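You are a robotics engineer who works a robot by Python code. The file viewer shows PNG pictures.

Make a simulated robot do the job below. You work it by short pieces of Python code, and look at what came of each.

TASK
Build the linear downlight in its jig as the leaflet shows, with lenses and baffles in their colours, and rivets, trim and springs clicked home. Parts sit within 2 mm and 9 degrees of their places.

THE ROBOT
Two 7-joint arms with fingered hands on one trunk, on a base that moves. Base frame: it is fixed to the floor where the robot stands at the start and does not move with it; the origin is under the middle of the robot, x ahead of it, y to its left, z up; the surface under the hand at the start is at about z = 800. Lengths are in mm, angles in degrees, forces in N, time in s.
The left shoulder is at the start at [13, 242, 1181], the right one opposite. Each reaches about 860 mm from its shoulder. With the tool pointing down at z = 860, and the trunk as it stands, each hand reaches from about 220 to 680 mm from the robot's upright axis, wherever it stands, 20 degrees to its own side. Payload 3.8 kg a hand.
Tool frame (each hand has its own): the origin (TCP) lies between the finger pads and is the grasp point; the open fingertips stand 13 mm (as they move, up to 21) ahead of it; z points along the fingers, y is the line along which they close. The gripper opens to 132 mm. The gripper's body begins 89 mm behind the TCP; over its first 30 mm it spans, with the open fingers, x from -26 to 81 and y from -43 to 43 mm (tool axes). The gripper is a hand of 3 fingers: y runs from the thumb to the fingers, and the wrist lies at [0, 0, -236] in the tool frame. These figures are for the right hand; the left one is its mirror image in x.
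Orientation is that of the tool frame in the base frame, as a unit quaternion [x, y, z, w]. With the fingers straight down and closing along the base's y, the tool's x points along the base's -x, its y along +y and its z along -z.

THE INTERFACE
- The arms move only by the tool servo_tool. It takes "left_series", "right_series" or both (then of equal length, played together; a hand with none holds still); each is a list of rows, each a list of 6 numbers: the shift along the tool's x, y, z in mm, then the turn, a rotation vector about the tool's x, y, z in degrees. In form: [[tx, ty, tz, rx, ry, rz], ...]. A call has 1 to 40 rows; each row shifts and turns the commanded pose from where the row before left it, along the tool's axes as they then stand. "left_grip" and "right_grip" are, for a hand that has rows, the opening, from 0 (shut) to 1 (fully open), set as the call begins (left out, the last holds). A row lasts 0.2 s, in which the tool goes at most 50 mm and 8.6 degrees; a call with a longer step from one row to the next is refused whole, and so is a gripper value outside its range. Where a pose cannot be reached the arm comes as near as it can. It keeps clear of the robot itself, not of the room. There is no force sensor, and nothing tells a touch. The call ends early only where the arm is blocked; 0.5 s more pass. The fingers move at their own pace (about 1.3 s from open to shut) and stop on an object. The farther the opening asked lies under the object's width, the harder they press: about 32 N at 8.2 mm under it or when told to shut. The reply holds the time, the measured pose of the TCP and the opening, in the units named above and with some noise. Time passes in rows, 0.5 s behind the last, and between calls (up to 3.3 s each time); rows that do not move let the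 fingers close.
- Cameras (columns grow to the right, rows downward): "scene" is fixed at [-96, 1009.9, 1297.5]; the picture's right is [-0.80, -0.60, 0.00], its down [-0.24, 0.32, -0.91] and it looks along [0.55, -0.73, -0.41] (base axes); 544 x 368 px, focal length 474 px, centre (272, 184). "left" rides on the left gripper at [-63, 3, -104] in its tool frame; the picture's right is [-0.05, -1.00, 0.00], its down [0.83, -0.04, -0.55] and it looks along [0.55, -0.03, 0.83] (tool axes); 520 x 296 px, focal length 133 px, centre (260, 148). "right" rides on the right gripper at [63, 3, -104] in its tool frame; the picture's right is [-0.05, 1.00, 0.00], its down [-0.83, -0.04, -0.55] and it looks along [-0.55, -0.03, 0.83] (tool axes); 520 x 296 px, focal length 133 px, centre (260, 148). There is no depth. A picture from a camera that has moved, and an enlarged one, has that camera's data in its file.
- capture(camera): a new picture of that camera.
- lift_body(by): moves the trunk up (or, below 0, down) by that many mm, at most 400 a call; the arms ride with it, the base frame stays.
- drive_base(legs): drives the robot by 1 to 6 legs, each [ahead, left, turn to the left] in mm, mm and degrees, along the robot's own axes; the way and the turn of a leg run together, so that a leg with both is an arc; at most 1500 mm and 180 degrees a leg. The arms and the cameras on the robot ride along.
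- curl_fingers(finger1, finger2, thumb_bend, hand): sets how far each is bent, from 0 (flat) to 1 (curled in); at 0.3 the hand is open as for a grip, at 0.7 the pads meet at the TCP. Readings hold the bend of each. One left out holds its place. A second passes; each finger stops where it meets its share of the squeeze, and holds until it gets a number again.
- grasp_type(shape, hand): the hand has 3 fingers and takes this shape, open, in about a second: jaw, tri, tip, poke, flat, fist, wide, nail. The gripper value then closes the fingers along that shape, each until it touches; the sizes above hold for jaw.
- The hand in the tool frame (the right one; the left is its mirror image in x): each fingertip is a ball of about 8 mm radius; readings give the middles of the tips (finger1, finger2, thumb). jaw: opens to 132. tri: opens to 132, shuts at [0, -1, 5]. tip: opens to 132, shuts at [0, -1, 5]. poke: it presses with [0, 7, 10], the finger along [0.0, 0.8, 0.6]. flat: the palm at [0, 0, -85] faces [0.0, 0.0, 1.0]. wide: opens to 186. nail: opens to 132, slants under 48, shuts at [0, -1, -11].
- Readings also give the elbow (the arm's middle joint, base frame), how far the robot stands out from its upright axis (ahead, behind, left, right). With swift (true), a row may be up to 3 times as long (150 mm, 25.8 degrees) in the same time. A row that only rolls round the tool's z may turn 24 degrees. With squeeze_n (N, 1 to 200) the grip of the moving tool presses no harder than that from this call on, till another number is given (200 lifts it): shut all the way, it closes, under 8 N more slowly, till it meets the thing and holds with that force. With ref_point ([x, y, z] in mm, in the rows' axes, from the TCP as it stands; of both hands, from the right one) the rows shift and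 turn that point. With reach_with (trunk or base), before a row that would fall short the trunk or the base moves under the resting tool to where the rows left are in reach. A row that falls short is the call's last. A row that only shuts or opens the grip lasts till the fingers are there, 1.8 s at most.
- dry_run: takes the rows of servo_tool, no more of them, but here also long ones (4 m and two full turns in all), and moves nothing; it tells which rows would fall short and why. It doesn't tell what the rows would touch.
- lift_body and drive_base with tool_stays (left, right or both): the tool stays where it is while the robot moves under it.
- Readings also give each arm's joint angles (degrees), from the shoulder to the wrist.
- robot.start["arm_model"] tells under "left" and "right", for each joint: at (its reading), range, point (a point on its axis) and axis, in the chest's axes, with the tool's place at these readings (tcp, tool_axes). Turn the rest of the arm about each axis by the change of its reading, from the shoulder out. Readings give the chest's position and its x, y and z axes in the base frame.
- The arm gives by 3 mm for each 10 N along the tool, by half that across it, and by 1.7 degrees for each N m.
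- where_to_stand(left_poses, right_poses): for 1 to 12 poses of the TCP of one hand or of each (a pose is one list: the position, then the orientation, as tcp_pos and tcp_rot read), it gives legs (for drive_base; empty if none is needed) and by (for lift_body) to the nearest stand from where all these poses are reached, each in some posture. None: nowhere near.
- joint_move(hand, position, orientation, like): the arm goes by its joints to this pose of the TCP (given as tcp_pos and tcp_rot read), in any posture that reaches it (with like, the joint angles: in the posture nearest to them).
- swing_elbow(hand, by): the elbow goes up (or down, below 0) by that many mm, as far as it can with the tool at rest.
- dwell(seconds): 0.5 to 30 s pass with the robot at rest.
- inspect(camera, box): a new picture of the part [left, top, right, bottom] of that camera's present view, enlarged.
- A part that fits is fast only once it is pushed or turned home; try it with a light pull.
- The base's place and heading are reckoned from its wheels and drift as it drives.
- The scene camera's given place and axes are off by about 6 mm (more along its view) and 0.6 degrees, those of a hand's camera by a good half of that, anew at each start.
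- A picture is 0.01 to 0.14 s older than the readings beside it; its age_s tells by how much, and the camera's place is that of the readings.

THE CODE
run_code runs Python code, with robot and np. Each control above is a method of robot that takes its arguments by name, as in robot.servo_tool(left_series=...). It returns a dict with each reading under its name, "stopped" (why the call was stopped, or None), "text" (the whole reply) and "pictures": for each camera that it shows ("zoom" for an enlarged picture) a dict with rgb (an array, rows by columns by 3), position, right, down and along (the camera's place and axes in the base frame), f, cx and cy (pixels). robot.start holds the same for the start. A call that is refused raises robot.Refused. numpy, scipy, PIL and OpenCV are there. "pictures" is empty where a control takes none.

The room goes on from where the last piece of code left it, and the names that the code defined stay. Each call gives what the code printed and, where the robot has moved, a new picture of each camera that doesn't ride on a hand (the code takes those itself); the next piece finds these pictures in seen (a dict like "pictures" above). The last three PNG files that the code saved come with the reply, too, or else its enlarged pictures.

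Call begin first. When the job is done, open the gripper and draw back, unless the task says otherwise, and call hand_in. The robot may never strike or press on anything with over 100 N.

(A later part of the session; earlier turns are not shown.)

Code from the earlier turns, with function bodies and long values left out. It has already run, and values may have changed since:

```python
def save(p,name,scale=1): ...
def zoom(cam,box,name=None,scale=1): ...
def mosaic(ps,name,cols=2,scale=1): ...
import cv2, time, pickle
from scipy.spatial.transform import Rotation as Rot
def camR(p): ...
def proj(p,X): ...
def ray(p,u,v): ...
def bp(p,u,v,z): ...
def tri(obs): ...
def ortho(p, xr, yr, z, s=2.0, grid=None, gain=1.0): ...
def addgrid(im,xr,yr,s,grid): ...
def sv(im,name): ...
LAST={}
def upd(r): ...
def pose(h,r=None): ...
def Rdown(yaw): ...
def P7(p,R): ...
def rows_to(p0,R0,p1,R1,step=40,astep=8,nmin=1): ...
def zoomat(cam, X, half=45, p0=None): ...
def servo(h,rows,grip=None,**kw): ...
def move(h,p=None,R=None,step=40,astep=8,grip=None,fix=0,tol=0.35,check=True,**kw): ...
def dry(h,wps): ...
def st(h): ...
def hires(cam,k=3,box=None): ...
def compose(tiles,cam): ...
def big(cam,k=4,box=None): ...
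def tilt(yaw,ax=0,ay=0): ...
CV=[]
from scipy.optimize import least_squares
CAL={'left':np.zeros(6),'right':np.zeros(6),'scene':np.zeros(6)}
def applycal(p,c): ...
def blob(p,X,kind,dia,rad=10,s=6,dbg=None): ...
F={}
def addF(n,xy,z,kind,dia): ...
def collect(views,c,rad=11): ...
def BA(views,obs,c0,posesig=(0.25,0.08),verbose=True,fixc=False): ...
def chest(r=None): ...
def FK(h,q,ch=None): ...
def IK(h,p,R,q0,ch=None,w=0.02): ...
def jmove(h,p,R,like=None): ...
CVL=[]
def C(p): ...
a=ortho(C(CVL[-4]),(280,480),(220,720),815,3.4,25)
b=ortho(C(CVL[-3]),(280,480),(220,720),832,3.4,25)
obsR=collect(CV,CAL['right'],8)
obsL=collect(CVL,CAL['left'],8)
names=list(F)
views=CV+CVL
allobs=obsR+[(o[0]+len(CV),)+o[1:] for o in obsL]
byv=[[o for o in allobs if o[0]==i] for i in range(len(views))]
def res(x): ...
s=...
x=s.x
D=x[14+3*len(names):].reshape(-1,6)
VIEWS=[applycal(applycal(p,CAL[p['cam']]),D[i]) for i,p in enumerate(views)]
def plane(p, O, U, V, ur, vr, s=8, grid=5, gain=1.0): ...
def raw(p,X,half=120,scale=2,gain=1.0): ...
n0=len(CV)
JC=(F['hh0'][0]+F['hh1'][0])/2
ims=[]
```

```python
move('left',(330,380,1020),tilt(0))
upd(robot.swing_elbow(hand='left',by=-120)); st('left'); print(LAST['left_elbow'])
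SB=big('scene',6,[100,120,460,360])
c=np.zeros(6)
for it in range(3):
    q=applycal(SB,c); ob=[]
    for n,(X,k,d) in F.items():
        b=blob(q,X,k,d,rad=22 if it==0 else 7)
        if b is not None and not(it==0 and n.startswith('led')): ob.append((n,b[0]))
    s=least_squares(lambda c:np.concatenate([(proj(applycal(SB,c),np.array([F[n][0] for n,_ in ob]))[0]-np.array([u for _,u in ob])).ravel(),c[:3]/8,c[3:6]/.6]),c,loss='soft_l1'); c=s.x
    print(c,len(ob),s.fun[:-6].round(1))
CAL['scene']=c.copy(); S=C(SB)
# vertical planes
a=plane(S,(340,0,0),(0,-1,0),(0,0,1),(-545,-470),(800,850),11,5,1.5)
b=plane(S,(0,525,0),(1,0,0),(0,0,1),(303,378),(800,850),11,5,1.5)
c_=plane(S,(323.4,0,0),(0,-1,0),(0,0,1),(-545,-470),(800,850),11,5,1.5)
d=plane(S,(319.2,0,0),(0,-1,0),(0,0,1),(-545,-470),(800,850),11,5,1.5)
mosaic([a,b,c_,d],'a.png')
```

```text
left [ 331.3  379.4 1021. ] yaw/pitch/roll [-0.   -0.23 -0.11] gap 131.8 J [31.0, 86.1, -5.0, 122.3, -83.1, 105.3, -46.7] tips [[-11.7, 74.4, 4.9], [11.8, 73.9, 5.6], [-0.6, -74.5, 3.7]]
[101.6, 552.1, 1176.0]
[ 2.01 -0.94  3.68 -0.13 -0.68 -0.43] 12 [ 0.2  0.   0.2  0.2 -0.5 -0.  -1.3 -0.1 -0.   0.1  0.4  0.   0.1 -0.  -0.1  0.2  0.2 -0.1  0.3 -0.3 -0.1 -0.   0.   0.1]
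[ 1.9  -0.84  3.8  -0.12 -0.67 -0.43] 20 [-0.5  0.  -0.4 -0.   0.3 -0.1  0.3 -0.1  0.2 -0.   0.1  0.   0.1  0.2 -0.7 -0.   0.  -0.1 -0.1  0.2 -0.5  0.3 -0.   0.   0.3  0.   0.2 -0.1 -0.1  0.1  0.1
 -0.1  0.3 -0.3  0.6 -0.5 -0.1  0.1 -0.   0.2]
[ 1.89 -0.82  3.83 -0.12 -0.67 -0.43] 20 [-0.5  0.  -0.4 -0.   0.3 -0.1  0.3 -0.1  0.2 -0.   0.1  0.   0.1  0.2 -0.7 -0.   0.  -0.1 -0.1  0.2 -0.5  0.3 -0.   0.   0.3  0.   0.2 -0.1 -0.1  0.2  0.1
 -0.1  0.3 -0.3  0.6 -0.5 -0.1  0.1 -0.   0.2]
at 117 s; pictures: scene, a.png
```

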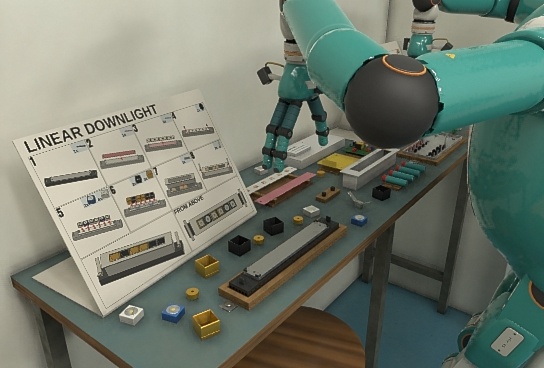

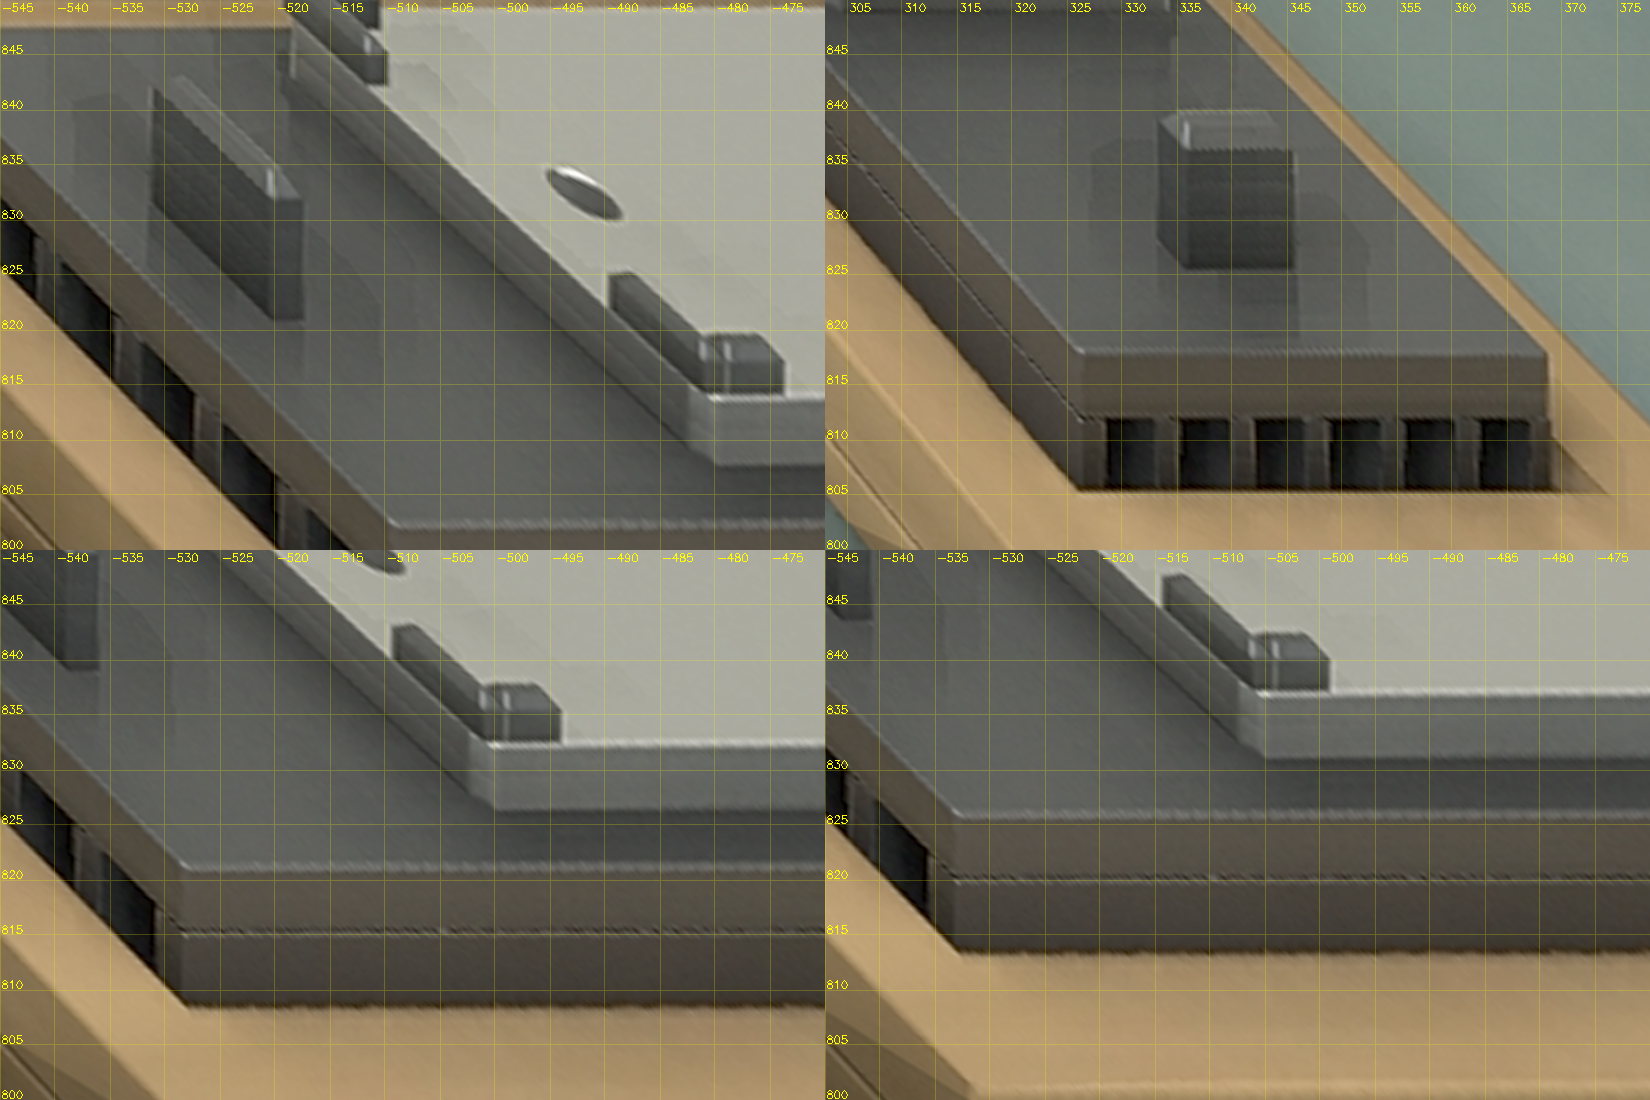

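```python
ims=[]
ims.append(ortho(VIEWS[6],(405,450),(65,145),817,10,5,gain=1.6))
ims.append(ortho(VIEWS[5],(405,450),(65,145),817,10,5,gain=1.6))
ims.append(plane(S,(427.5,0,0),(0,-1,0),(0,0,1),(-145,-65),(795,840),10,5,1.6))
ims.append(raw(S,(427,104,812),133,3,1.5)[70:520])
ims.append(ortho(VIEWS[4],(500,545),(20,100),817.5,10,5,gain=1.3))
ims.append(plane(S,(506,0,0),(0,-1,0),(0,0,1),(-275,-195),(790,835),10,5,1.5))
ims.append(ortho(VIEWS[4],(558,603),(20,100),818.1,10,5,gain=1.3))
ims.append(plane(S,(566,0,0),(0,-1,0),(0,0,1),(-110,-30),(790,835),10,5,1.5))
mosaic(ims,'a.png')
```

```text
at 117 s; pictures: a.png
```

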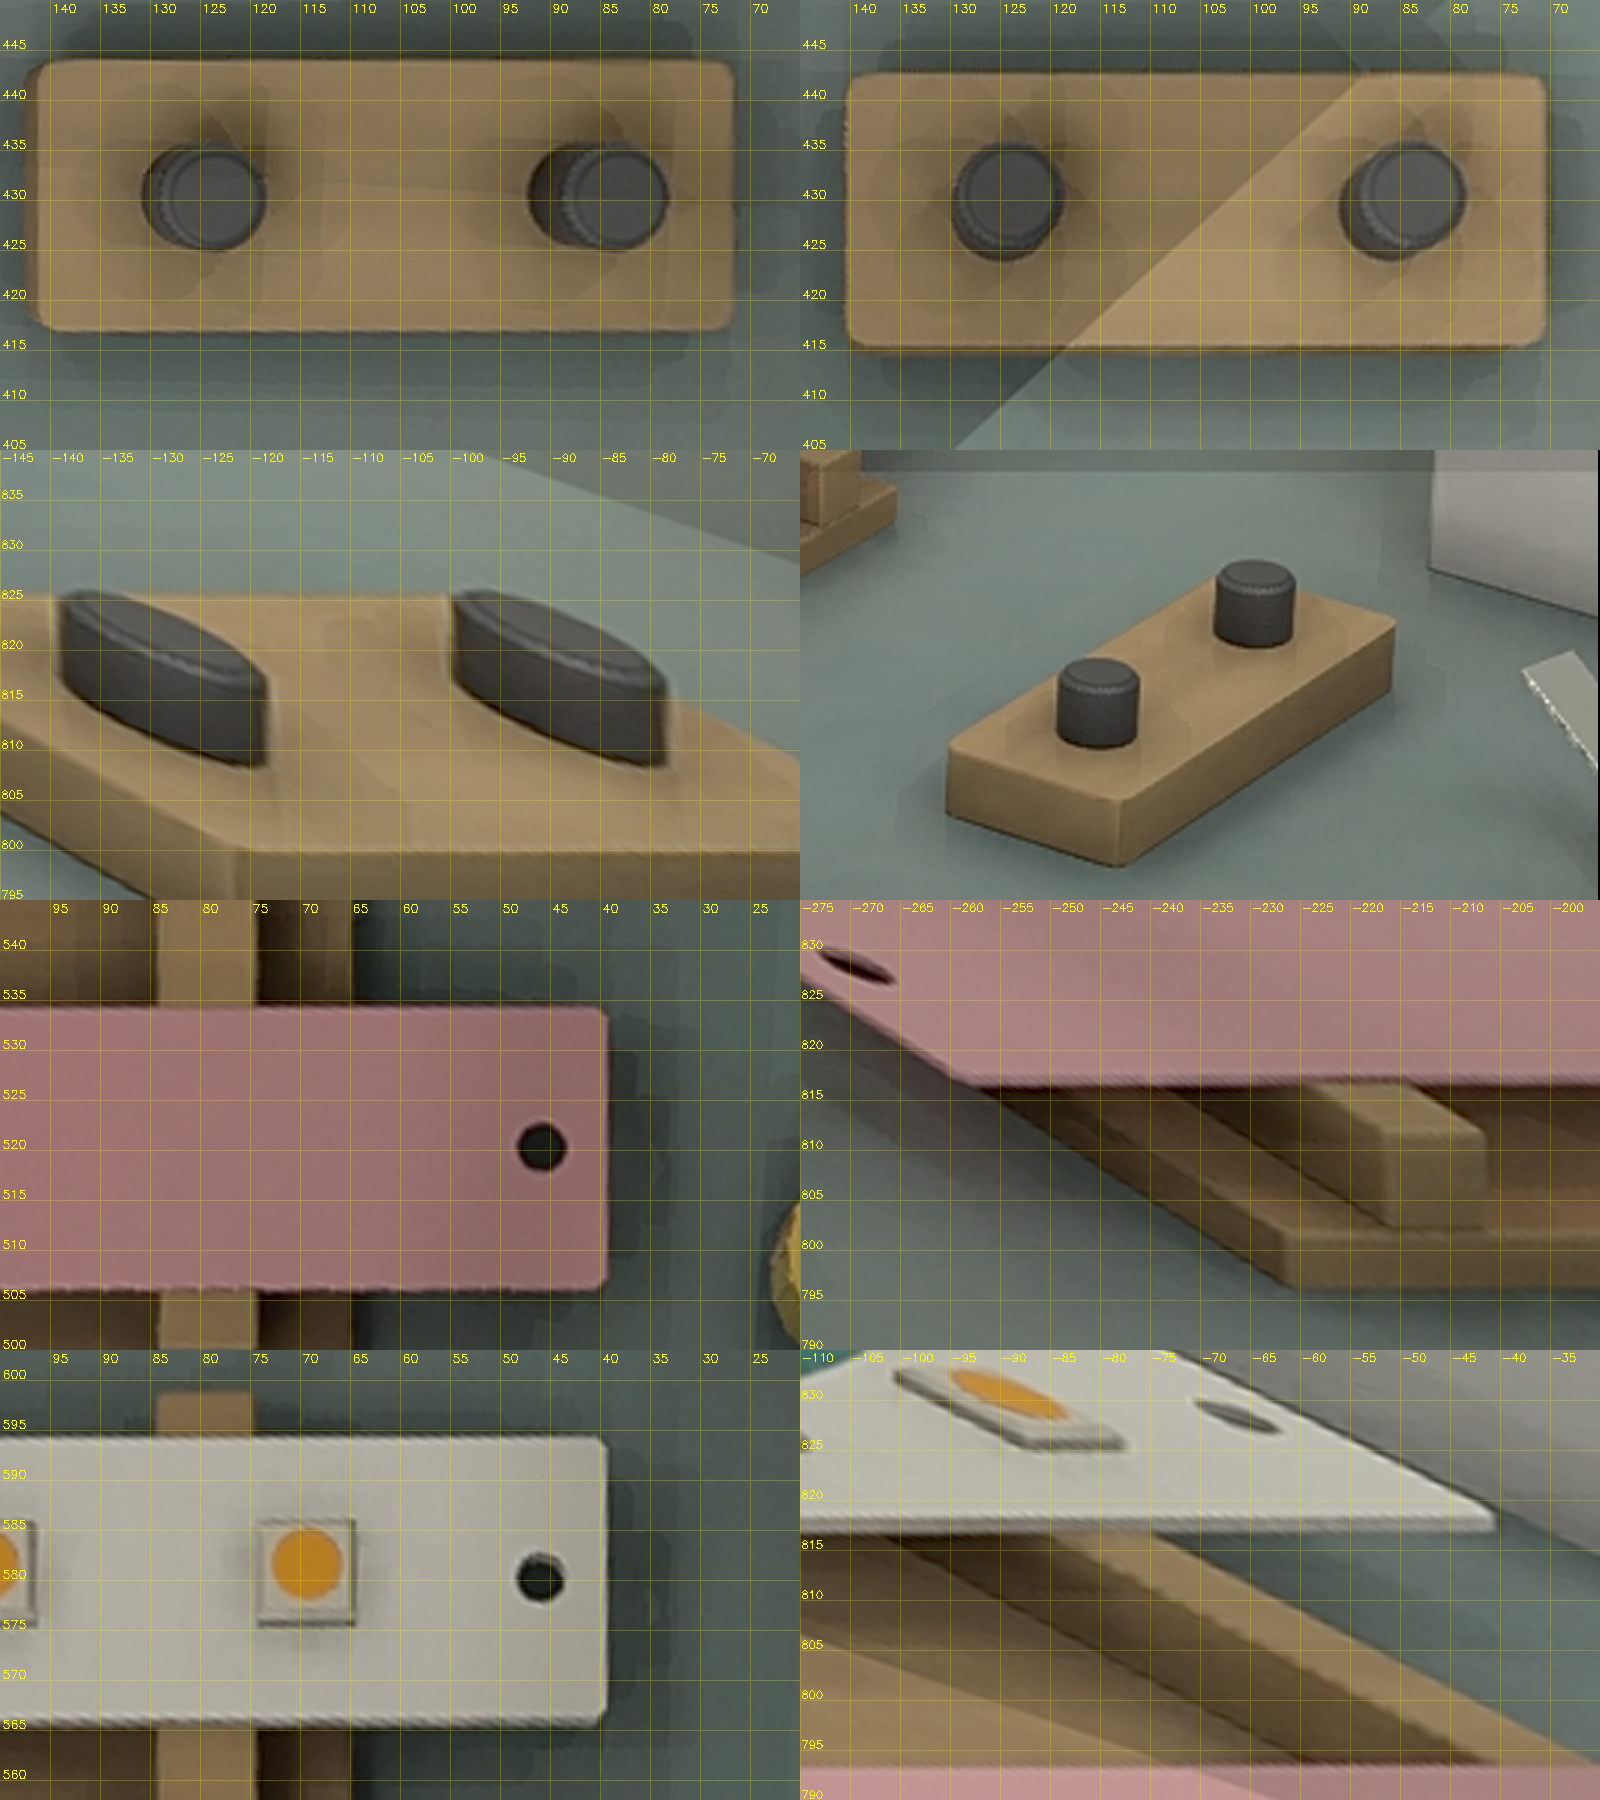

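```python
ims=[]
sp=np.array([344,108,812.])
for i in (2,3,4,6): ims.append(raw(VIEWS[i],sp,110,2.5,1.3))
ims.append(raw(S,sp,110,2.5,1.3)); ims.append(raw(VIEWS[14],sp,110,2.5,1.3))
ims.append(raw(S,(440,505,812),110,2.5,1.3)); ims.append(raw(S,(335,620,812),110,2.5,1.3)); ims.append(raw(VIEWS[24],(335,620,812),110,2.5,1.5))
ims.append(raw(S,(391,628,808),110,2.5,1.3)); ims.append(raw(VIEWS[24],(391,628,808),110,2.5,1.3)); ims.append(raw(VIEWS[2],(327,27,812),110,2.5,1.9))
mosaic(ims,'a.png',cols=3)
```

```text
at 117 s; pictures: a.png
```

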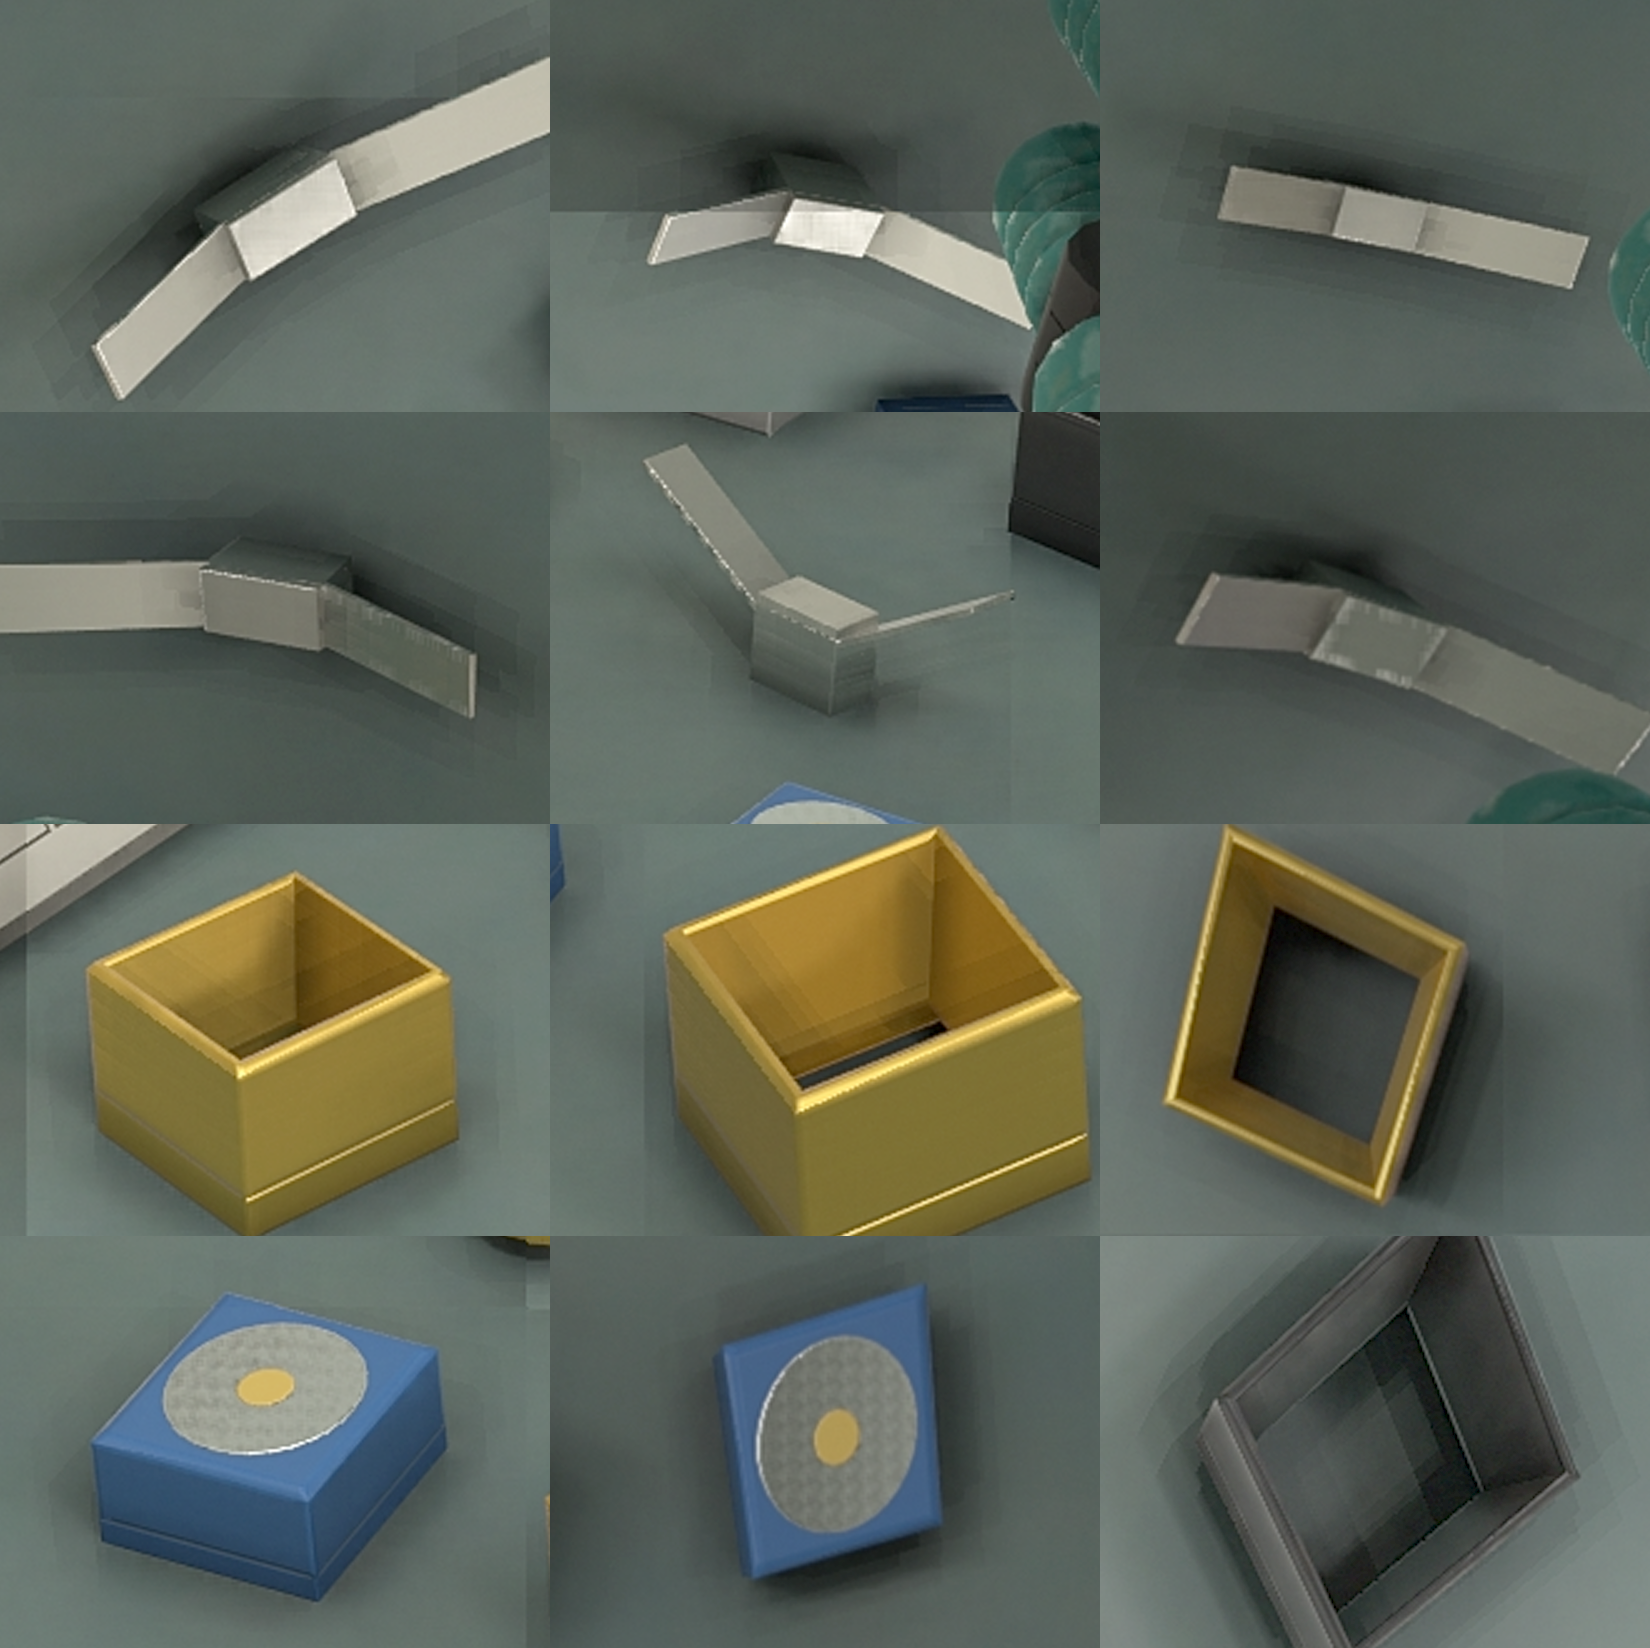

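```python
def rawpt(p,X,px,py,half=110,scale=2.5):
    uv,_=proj(p,X); return (p,uv[0]-half+px/scale+.5,uv[1]-.75*half+py/scale+.5)
V4=lambda x,y:rawpt(VIEWS[4],sp,x-1100,y); V2=lambda x,y:rawpt(VIEWS[2],sp,x,y); V6=lambda x,y:rawpt(VIEWS[6],sp,x,y-412); VS=lambda x,y:rawpt(S,sp,x-550,y-412);V3=lambda x,y:rawpt(VIEWS[3],sp,x-550,y)
print('tip+x +y',tri([V2(122,399),V4(1219,218),V6(475,656),VS(645,461),V3(650,264)]))
print('tip+x -y',tri([V2(94,346),V4(1231,167),V6(474,716),VS(687,446),V3(666,216)]))
print('blk+x +y',tri([V2(252,278),V4(1333,235),V6(321,586),VS(758,597)]))
print('blk-x +y',tri([V2(355,212),V4(1416,252),V6(203,570),VS(836,634)]))
print('blk-x -y',tri([V2(334,159),V4(1428,203),V6(205,628),VS(877,614)]))
print('blk+x -y',tri([V2(228,223),V4(1344,186),V6(320,649),VS(794,576)]))
print('tip-x +y',tri([V4(1572,288),VS(971,614)]),tri([V4(1588,237),VS(1014,594)]))
print('foot',bp(*VS(833,715),800.5),bp(*VS(752,680),800.5),bp(*VS(874,695),800.5))
B=lambda x,y:rawpt(S,(335,620,812),x-550,y-824); B2=lambda x,y:rawpt(VIEWS[24],(335,620,812),x-1100,y-824)
cs=[tri([B(800,1106),B2(1227,826)]),tri([B(1080,996),B2(1166,1103)]),tri([B(938,827),B2(1383,1203)]),tri([B(666,934),B2(1463,943)])]
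for c_ in cs: print(c_)
print([np.linalg.norm(cs[i][0]-cs[i-1][0]) for i in range(4)])
Lp=lambda x,y:rawpt(S,(391,628,808),x,y-1236)
for pt in [(93,1443),(306,1494),(438,1350),(228,1294)]: print(bp(*Lp(*pt),814.5))
for pt in [(102,1539),(318,1602),(446,1447)]: print(bp(*Lp(*pt),800.5))
a=ortho(VIEWS[3],(385,460),(-100,45),850,6,5,gain=1.2); b=ortho(VIEWS[7],(385,460),(-100,45),850,6,5,gain=1.2)
c_=plane(S,(0,23,0),(1,0,0),(0,0,1),(360,505),(790,865),6,5,1.3); d=ortho(VIEWS[7],(385,460),(-230,-85),850,6,5,gain=1.2)
mosaic([a,b,c_,d],'a.png')
```

```text
tip+x +y (array([377.36, 106.86, 828.57]), [0.2525331452483631, 0.12501334289239666, 0.48570189024345556, 0.2695100233219669, 0.24590699375247319])
tip+x -y (array([375.33,  97.84, 828.28]), [0.13432977877356966, 0.19537698733265918, 0.30035371814353945, 0.5202217952048762, 0.18461176007667263])
blk+x +y (array([352.76, 113.02, 814.65]), [0.29495896982197184, 0.4034743769294881, 0.6189825953873885, 0.08366939551227184])
blk-x +y (array([337.02, 116.72, 814.84]), [0.10432148367872926, 0.7310746089968014, 0.5547572956222403, 0.44290967033987305])
blk-x -y (array([335.08, 107.93, 815.23]), [0.14138481154621085, 0.27235430706416597, 0.08053382766980735, 0.12354470985911196])
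blk+x -y (array([350.96, 103.89, 815.26]), [0.4883473316918476, 0.14082819453852222, 0.09394399279614706, 0.5886186478655668])
tip-x +y (array([312.46, 123.19, 828.13]), [0.2831772832012576, 0.28317728320128277]) (array([310.46, 113.82, 828.35]), [0.030352445560957383, 0.030352445560931206])
foot [337.15 115.97 800.5 ] [352.67 113.09 800.5 ] [335.4  106.07 800.5 ]
(array([318.32, 638.75, 823.93]), [0.03191033454721056, 0.03191033454718304])
(array([308.39, 610.17, 823.4 ]), [0.1261658875690072, 0.12616588756907])
(array([337.29, 600.41, 823.71]), [0.0780775699690814, 0.07807756996892805])
(array([347.11, 629.14, 823.8 ]), [0.028689848316689852, 0.02868984831665442])
[np.float64(30.353827843960563), np.float64(30.262478324524082), np.float64(30.50829574829106), np.float64(30.358123306496573)]
[399.   644.68 814.5 ]
[375.65 636.56 814.5 ]
[382.01 612.6  814.5 ]
[406.49 619.96 814.5 ]
[400.73 643.68 800.5 ]
[375.64 636.44 800.5 ]
[383.31 611.64 800.5 ]
at 117 s; pictures: a.png
```

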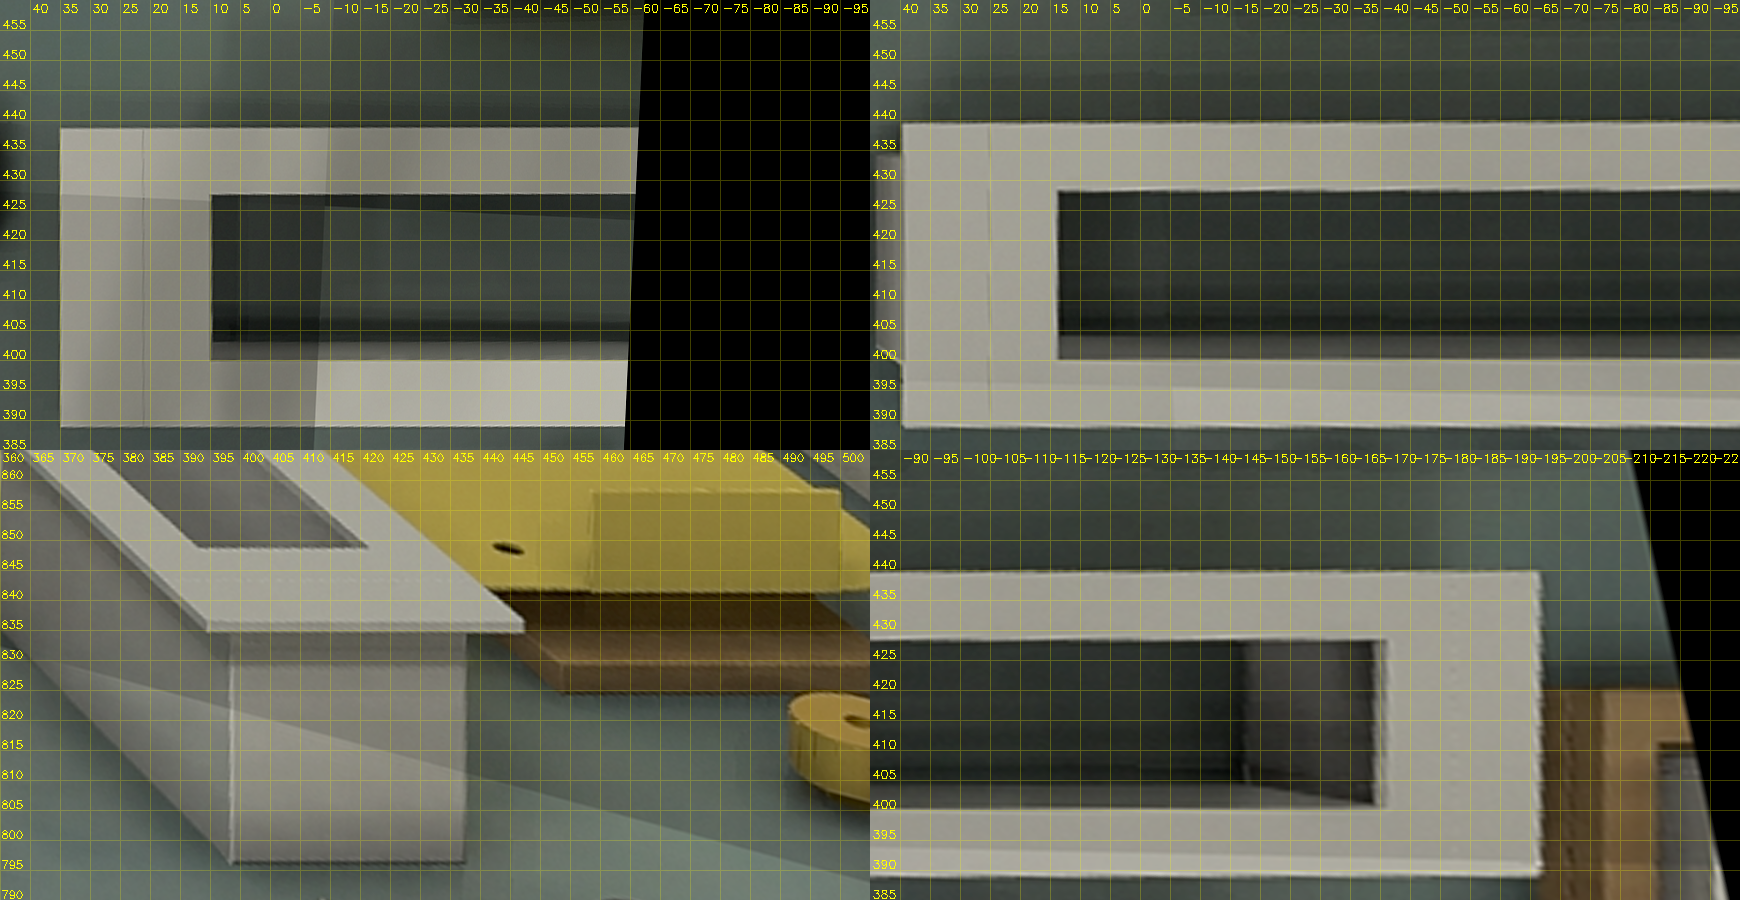

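```python
tests={'pad':(520,149,822),'board':(580,149,822),'lensB':(652,88,814),'lensL':(439,671,814),'lb0':(391,628,814),'trim':(413,-84,835),'bk':(327,27,820),'spr':(460,-520,828),'lensR':(465,-590,814),'bafR':(460,-690,820),'tabL':(340,523,860),'tabR':(340,254,860)}
for n,p in tests.items():
    for h in('left','right'):
        if np.linalg.norm(np.array(p[:2])-[13,242 if h=='left' else -242])>760: continue
        out=[]
        for yaw in(-90,90):
            q0=np.array([80,40,-70,90,-90 if h=='left' else 90,90 if h=='left' else -90,(-20+yaw) if h=='left' else (-20-yaw)])
            q,e=IK(h,np.array(p,float),tilt(yaw),q0); out.append((round(e,1),q.round(0).tolist()))
        print(n,h,out)
print(dry('left',[((450,200,950),tilt(45)),((580,149,900),tilt(90)),((580,149,822),tilt(90))]))
```

```text
pad left [(np.float64(0.0), [76.0, 42.0, -74.0, 78.0, -100.0, 79.0, -128.0]), (np.float64(0.0), [76.0, 42.0, -74.0, 78.0, -100.0, 79.0, 52.0])]
pad right [(np.float64(10.3), [94.0, -15.0, -80.0, 11.0, 89.0, -75.0, 44.0]), (np.float64(10.3), [94.0, -15.0, -80.0, 11.0, 89.0, -75.0, -136.0])]
board left [(np.float64(0.0), [80.0, 33.0, -74.0, 56.0, -97.0, 79.0, -141.0]), (np.float64(0.0), [80.0, 33.0, -74.0, 56.0, -97.0, 79.0, 39.0])]
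board right [(np.float64(39.1), [94.0, -12.0, -84.0, 11.0, 93.0, -67.0, 41.0]), (np.float64(39.1), [94.0, -12.0, -84.0, 11.0, 94.0, -67.0, -139.0])]
lensB left [(np.float64(21.3), [88.0, 8.0, -81.0, 11.0, -87.0, 71.0, -161.0]), (np.float64(21.4), [88.0, 8.0, -81.0, 11.0, -87.0, 71.0, 19.0])]
lensB right [(np.float64(58.7), [91.0, -5.0, -85.0, 11.0, 94.0, -61.0, 34.0]), (np.float64(58.6), [91.0, -5.0, -85.0, 11.0, 94.0, -61.0, -146.0])]
lensL left [(np.float64(51.4), [57.0, 85.0, -78.0, 67.0, -90.0, 57.0, -172.0]), (np.float64(0.1), [56.0, 70.0, -61.0, 31.0, -82.0, 74.0, -30.0])]
lb0 left [(np.float64(30.2), [45.0, 90.0, -64.0, 79.0, -90.0, 60.0, -172.0]), (np.float64(0.0), [48.0, 87.0, -66.0, 66.0, -77.0, 64.0, -12.0])]
trim left [(np.float64(0.0), [84.0, 14.0, -77.0, 79.0, -103.0, 84.0, -99.0]), (np.float64(0.0), [84.0, 14.0, -77.0, 79.0, -103.0, 84.0, 81.0])]
trim right [(np.float64(0.0), [75.0, 42.0, -74.0, 103.0, 75.0, -83.0, 76.0]), (np.float64(0.0), [75.0, 42.0, -74.0, 103.0, 75.0, -83.0, -104.0])]
bk left [(np.float64(0.0), [73.0, 33.0, -77.0, 113.0, -111.0, 87.0, -86.0]), (np.float64(0.0), [73.0, 33.0, -77.0, 113.0, -111.0, 87.0, 94.0])]
bk right [(np.float64(0.0), [76.0, 25.0, -78.0, 106.0, 70.0, -87.0, 96.0]), (np.float64(0.0), [76.0, 24.0, -78.0, 106.0, 70.0, -87.0, -84.0])]
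spr right [(np.float64(0.0), [58.0, 79.0, -67.0, 73.0, 94.0, -70.0, 7.0]), (np.float64(2.2), [54.0, 78.0, -61.0, 74.0, 90.0, -72.0, -172.0])]
lensR right [(np.float64(0.0), [56.0, 74.0, -64.0, 54.0, 96.0, -72.0, -10.0]), (np.float64(27.8), [57.0, 79.0, -70.0, 68.0, 90.0, -65.0, -172.0])]
bafR right [(np.float64(10.6), [64.0, 62.0, -71.0, 11.0, 105.0, -74.0, -40.0]), (np.float64(61.8), [61.0, 82.0, -82.0, 63.0, 90.0, -55.0, -172.0])]
tabL left [(np.float64(0.0), [60.0, 102.0, -80.0, 103.0, -81.0, 58.0, -167.0]), (np.float64(0.0), [60.0, 102.0, -80.0, 103.0, -81.0, 58.0, 13.0])]
tabR left [(np.float64(0.0), [65.0, 76.0, -71.0, 127.0, -102.0, 77.0, -113.0]), (np.float64(0.0), [65.0, 76.0, -71.0, 127.0, -102.0, 77.0, 67.0])]
tabR right [(np.float64(0.0), [96.0, -16.0, -76.0, 49.0, 81.0, -84.0, 83.0]), (np.float64(0.0), [96.0, -16.0, -76.0, 49.0, 81.0, -84.0, -97.0])]
every row is in reach
left fingertips at the last pose, as now bent (base frame): [[505.0, 161.0, 816.0], [505.0, 137.0, 816.0], [654.0, 149.0, 816.0]]
at 117 s; pictures: scene
```

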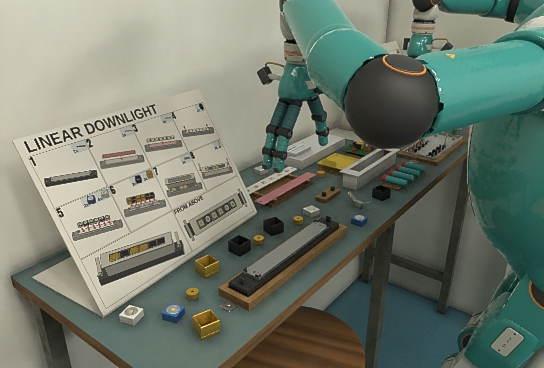

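```python
def G(w): return float(np.clip(w/132.,0,1))
def grip(h,g,**kw): return servo(h,[[0]*6],g,**kw)
def tipsW(h):
    p,R=pose(h); return p+R.apply(np.array(LAST[h+'_fingertips']))
def look(cam,X,k=6,nx=1,ny=1):
    # calibrated zoomed picture centred on world point X
    p0=robot.capture(camera=cam)['pictures'][cam]; p0['cam']=cam
    uv,_=proj(C(p0),np.array(X,float)); H,W=p0['rgb'].shape[:2]
    tw=round(W/k+0.49); th=tw*H/W; 
    l=float(np.clip(round(uv[0]-tw*nx/2),0,W-tw*nx)); t=float(np.clip(round(uv[1]-th*ny/2),0,np.floor(H-th*ny)))
    tiles=[robot.inspect(camera=cam,box=[l+i*tw,t+j*th,l+(i+1)*tw,t+(j+1)*th])['pictures']['zoom'] for j in range(ny) for i in range(nx)]
    return C(compose(tiles,cam))
print(dry('left',[((300,560,1080),tilt(-45))]))
move('left',(300,560,1080),tilt(-45)); st('left')
ims=[]
def sideview():
    T,R=pose('left'); p=look('scene',T+[0,0,8])
    im=plane(p,T,R.apply([0,1,0]),R.apply([0,0,-1]),(-50,50),(-20,45),8,5,1.3)
    for t in LAST['left_fingertips']:
        W=T+R.apply(t); o,d=ray(p,*proj(p,W)[0]); n=R.apply([1,0,0]); Q=o+d*np.dot(T-o,n)/np.dot(d,n); q=R.inv().apply(Q-T)
        cv2.circle(im,(int((q[1]+50)*8),int((45+q[2])*8)),64,(255,0,0),1)
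    return im
for s,g in [('jaw',36),('jaw',12),('nail',36),('nail',20),('nail',10),('tip',20)]:
    if LAST['left_shape']!=s: upd(robot.grasp_type(shape=s,hand='left'))
    grip('left',G(g)); upd(robot.dwell(seconds=.5)); print(s,g,LAST['left_finger_gap'],LAST['left_fingertips']); ims.append(sideview())
mosaic(ims,'a.png')
```

```text
every row is in reach
left fingertips at the last pose, as now bent (base frame): [[360.0, 603.0, 1075.0], [343.0, 620.0, 1075.0], [246.0, 506.0, 1076.0]]
left [ 299.4  559.7 1082.2] yaw/pitch/roll [-44.77   0.09  -0.21] gap 131.8 J [-15.4, 96.0, 40.1, 96.0, -80.9, 106.8, -128.4] tips [[-11.7, 74.4, 4.9], [11.8, 73.9, 5.6], [-0.6, -74.5, 3.7]]
jaw 36 36.2 [[-12.4, 25.6, 3.5], [11.9, 25.8, 4.8], [-0.5, -26.8, 4.1]]
jaw 12 12.1 [[-12.2, 13.4, 4.9], [11.7, 13.9, 5.8], [-0.3, -14.8, 4.2]]
nail 36 35.8 [[-11.7, 24.2, -10.6], [11.6, 25.7, -10.8], [-0.2, -26.8, -12.3]]
nail 20 19.8 [[-11.4, 18.2, -10.2], [12.4, 17.8, -10.2], [0.1, -18.8, -11.9]]
nail 10 8.6 [[-12.4, 11.9, -11.3], [11.5, 12.8, -10.8], [0.0, -12.8, -11.9]]
tip 20 20.2 [[-12.2, 17.7, 5.2], [11.7, 17.5, 4.8], [0.0, -18.5, 3.6]]
at 134 s; pictures: scene, a.png
```

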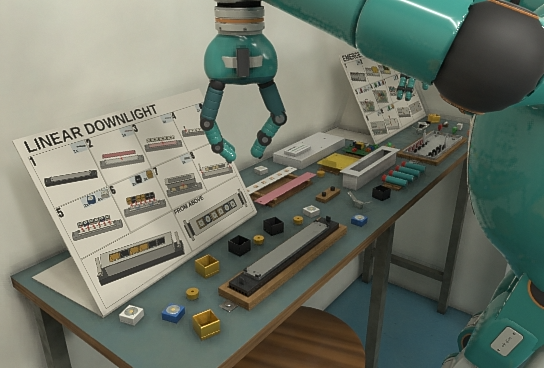

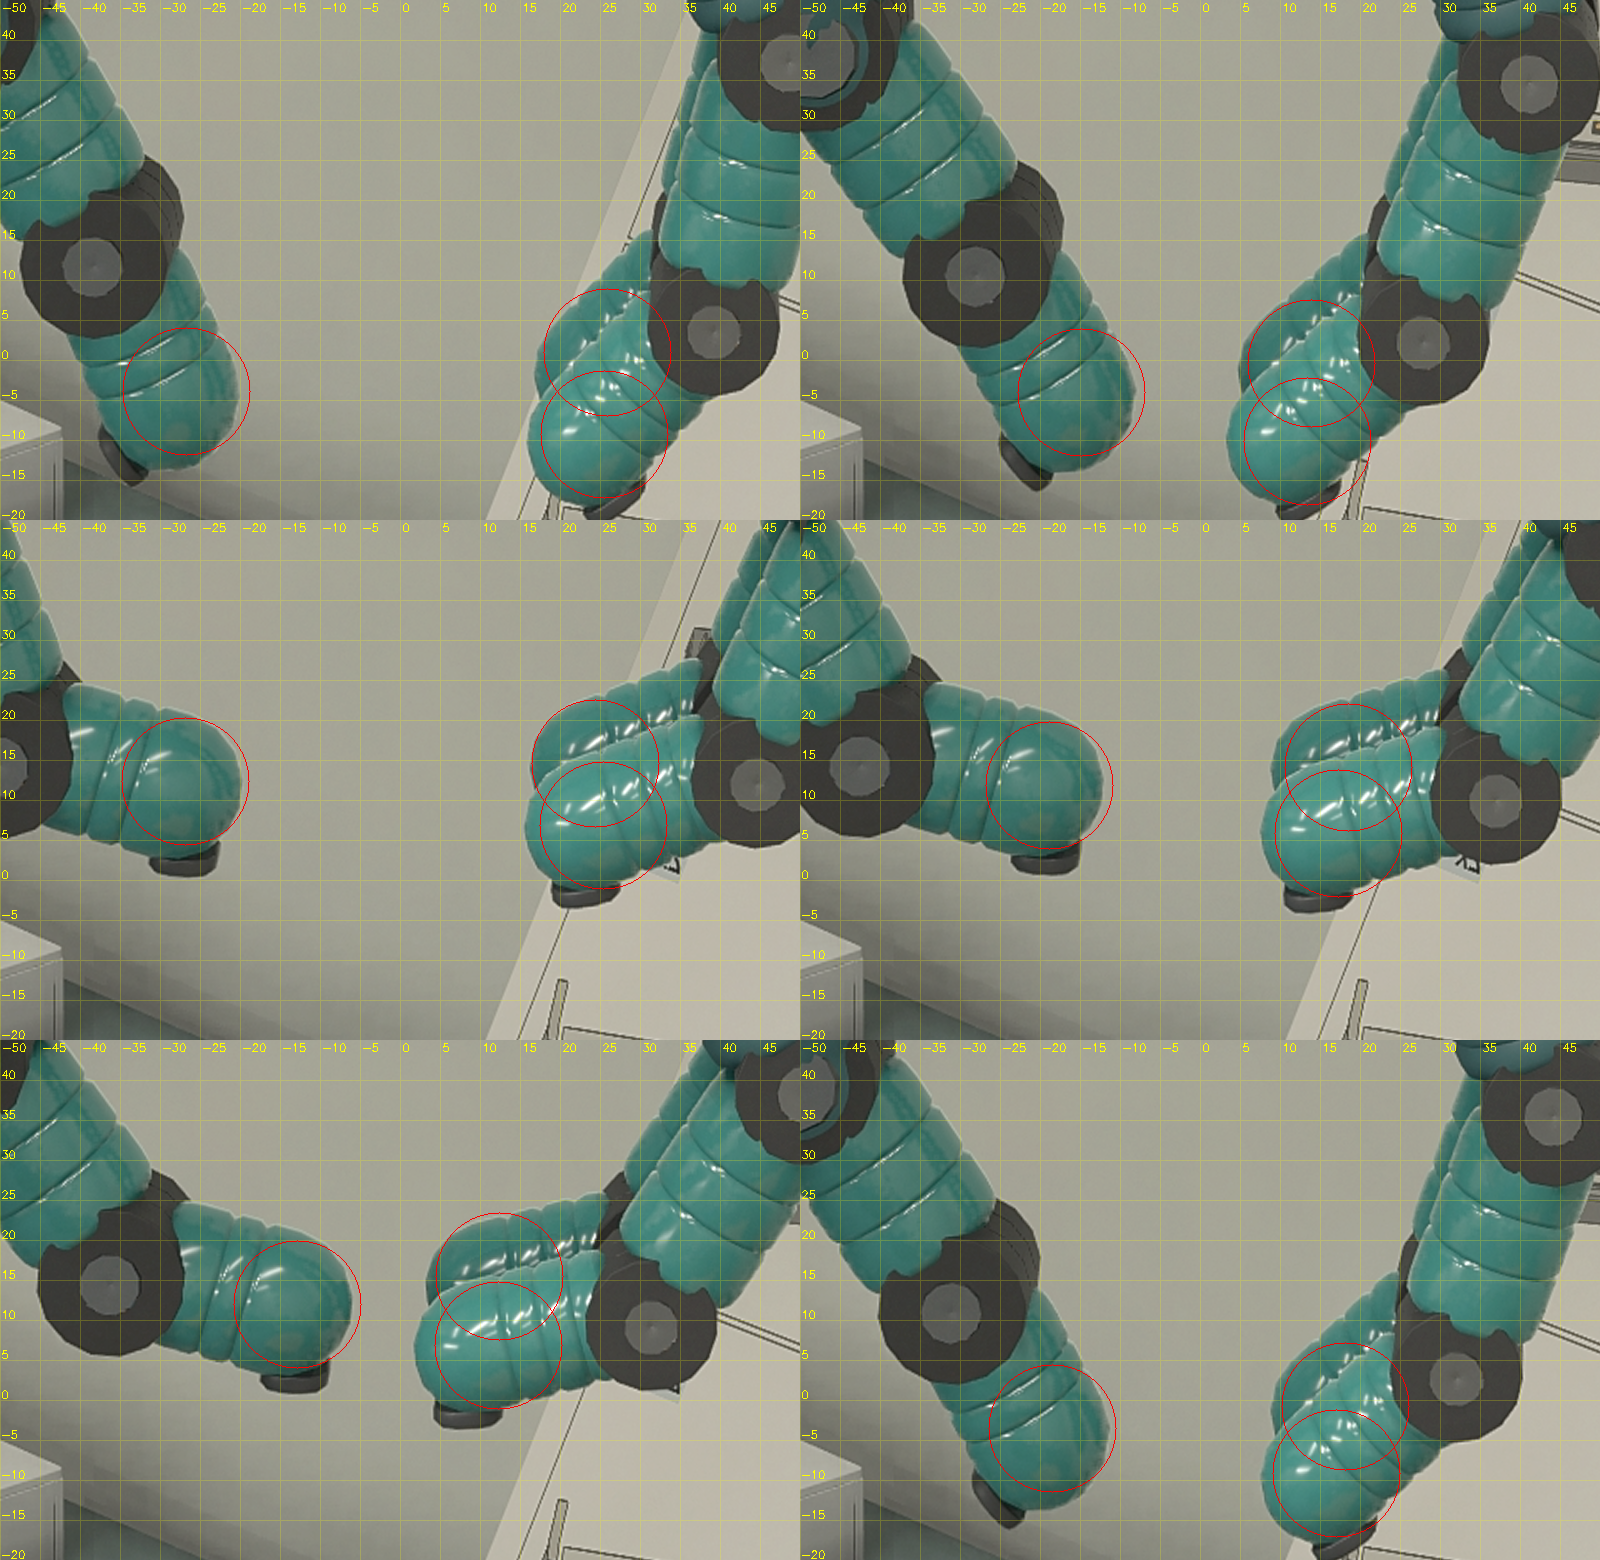

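```python
GONE=set()
def refine(p,sig=(0.7,0.1),rad=7,verbose=True,skip=()):
    ob=[]
    for n,(X,k,d) in F.items():
        if n in GONE or n in skip: continue
        b=blob(p,X,k,d,rad)
        if b is not None and np.linalg.norm(b[1]-X)<3: ob.append((n,b[0]))
    if not ob: 
        print('refine: no landmarks'); q=dict(p); q['shift']=np.zeros(3); return q
    Xs=np.array([F[n][0] for n,_ in ob]); U=np.array([u for _,u in ob]); k=p['f']/533
    s=least_squares(lambda c:np.concatenate([((proj(applycal(p,c),Xs)[0]-U)/(0.25*k)).ravel(),c[:3]/sig[0],c[3:]/sig[1]]),np.zeros(6),loss='soft_l1')
    q=applycal(p,s.x); q['dc']=s.x
    if 'tcp' in p:
        T,R=p['tcp']; R0=camR(p); R1=camR(q)
        q['tcpm']=(q['position']+R1@R0.T@(T-p['position']),Rot.from_matrix(R1@R0.T)*R); q['shift']=q['tcpm'][0]-T
    if verbose: print('refine',[n for n,_ in ob],'res',np.abs(s.fun[:-6]*.25*k).max().round(2),'tcp shift',q.get('shift'),'rot',s.x[3:])
    return q
def view(h,k=4,box=None,**kw):
    upd(robot.dwell(seconds=0.5))
    return refine(C(big(h,k,box or [0,0,520,222])),**kw)
upd(robot.grasp_type(shape='jaw',hand='left'))
move('left',(360,380,1040),tilt(0))
jmove('left',(440,200,980),tilt(90),[75,55,-68,100,-95,90,60]); st('left')
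move('left',(520,149,880),tilt(90),grip=G(40),fix=2); st('left')
v=view('left'); 
sv(np.vstack([cv2.resize(v['rgb'],None,fx=.7,fy=.7,interpolation=cv2.INTER_AREA)]),'a.png')
```

```text
move error [ 0.  -1.3 -3.4] 0.3623691192584635
left [440.5 199.3 978.9] yaw/pitch/roll [90.24  0.24 -0.08] gap 132.0 J [79.0, 61.7, -60.2, 106.6, -89.2, 94.8, 61.6] tips [[-12.0, 74.9, 6.6], [11.8, 74.4, 6.3], [0.0, -74.6, 3.8]]
left [519.4 149.4 880.5] yaw/pitch/roll [90.24  0.    0.16] gap 39.8 J [77.3, 43.5, -67.0, 81.7, -99.5, 87.2, 53.0] tips [[-11.8, 27.7, 5.1], [12.7, 27.2, 4.7], [-0.5, -27.8, 3.9]]
refine ['led0', 'led1', 'led2', 'led3', 'led5', 'bh1', 'ph1', 'nut0', 'lw1', 'lb1', 'yh'] res 0.12 tcp shift [0.34 0.25 0.88] rot [-0.1   0.1   0.12]
at 144 s; pictures: scene, a.png
```

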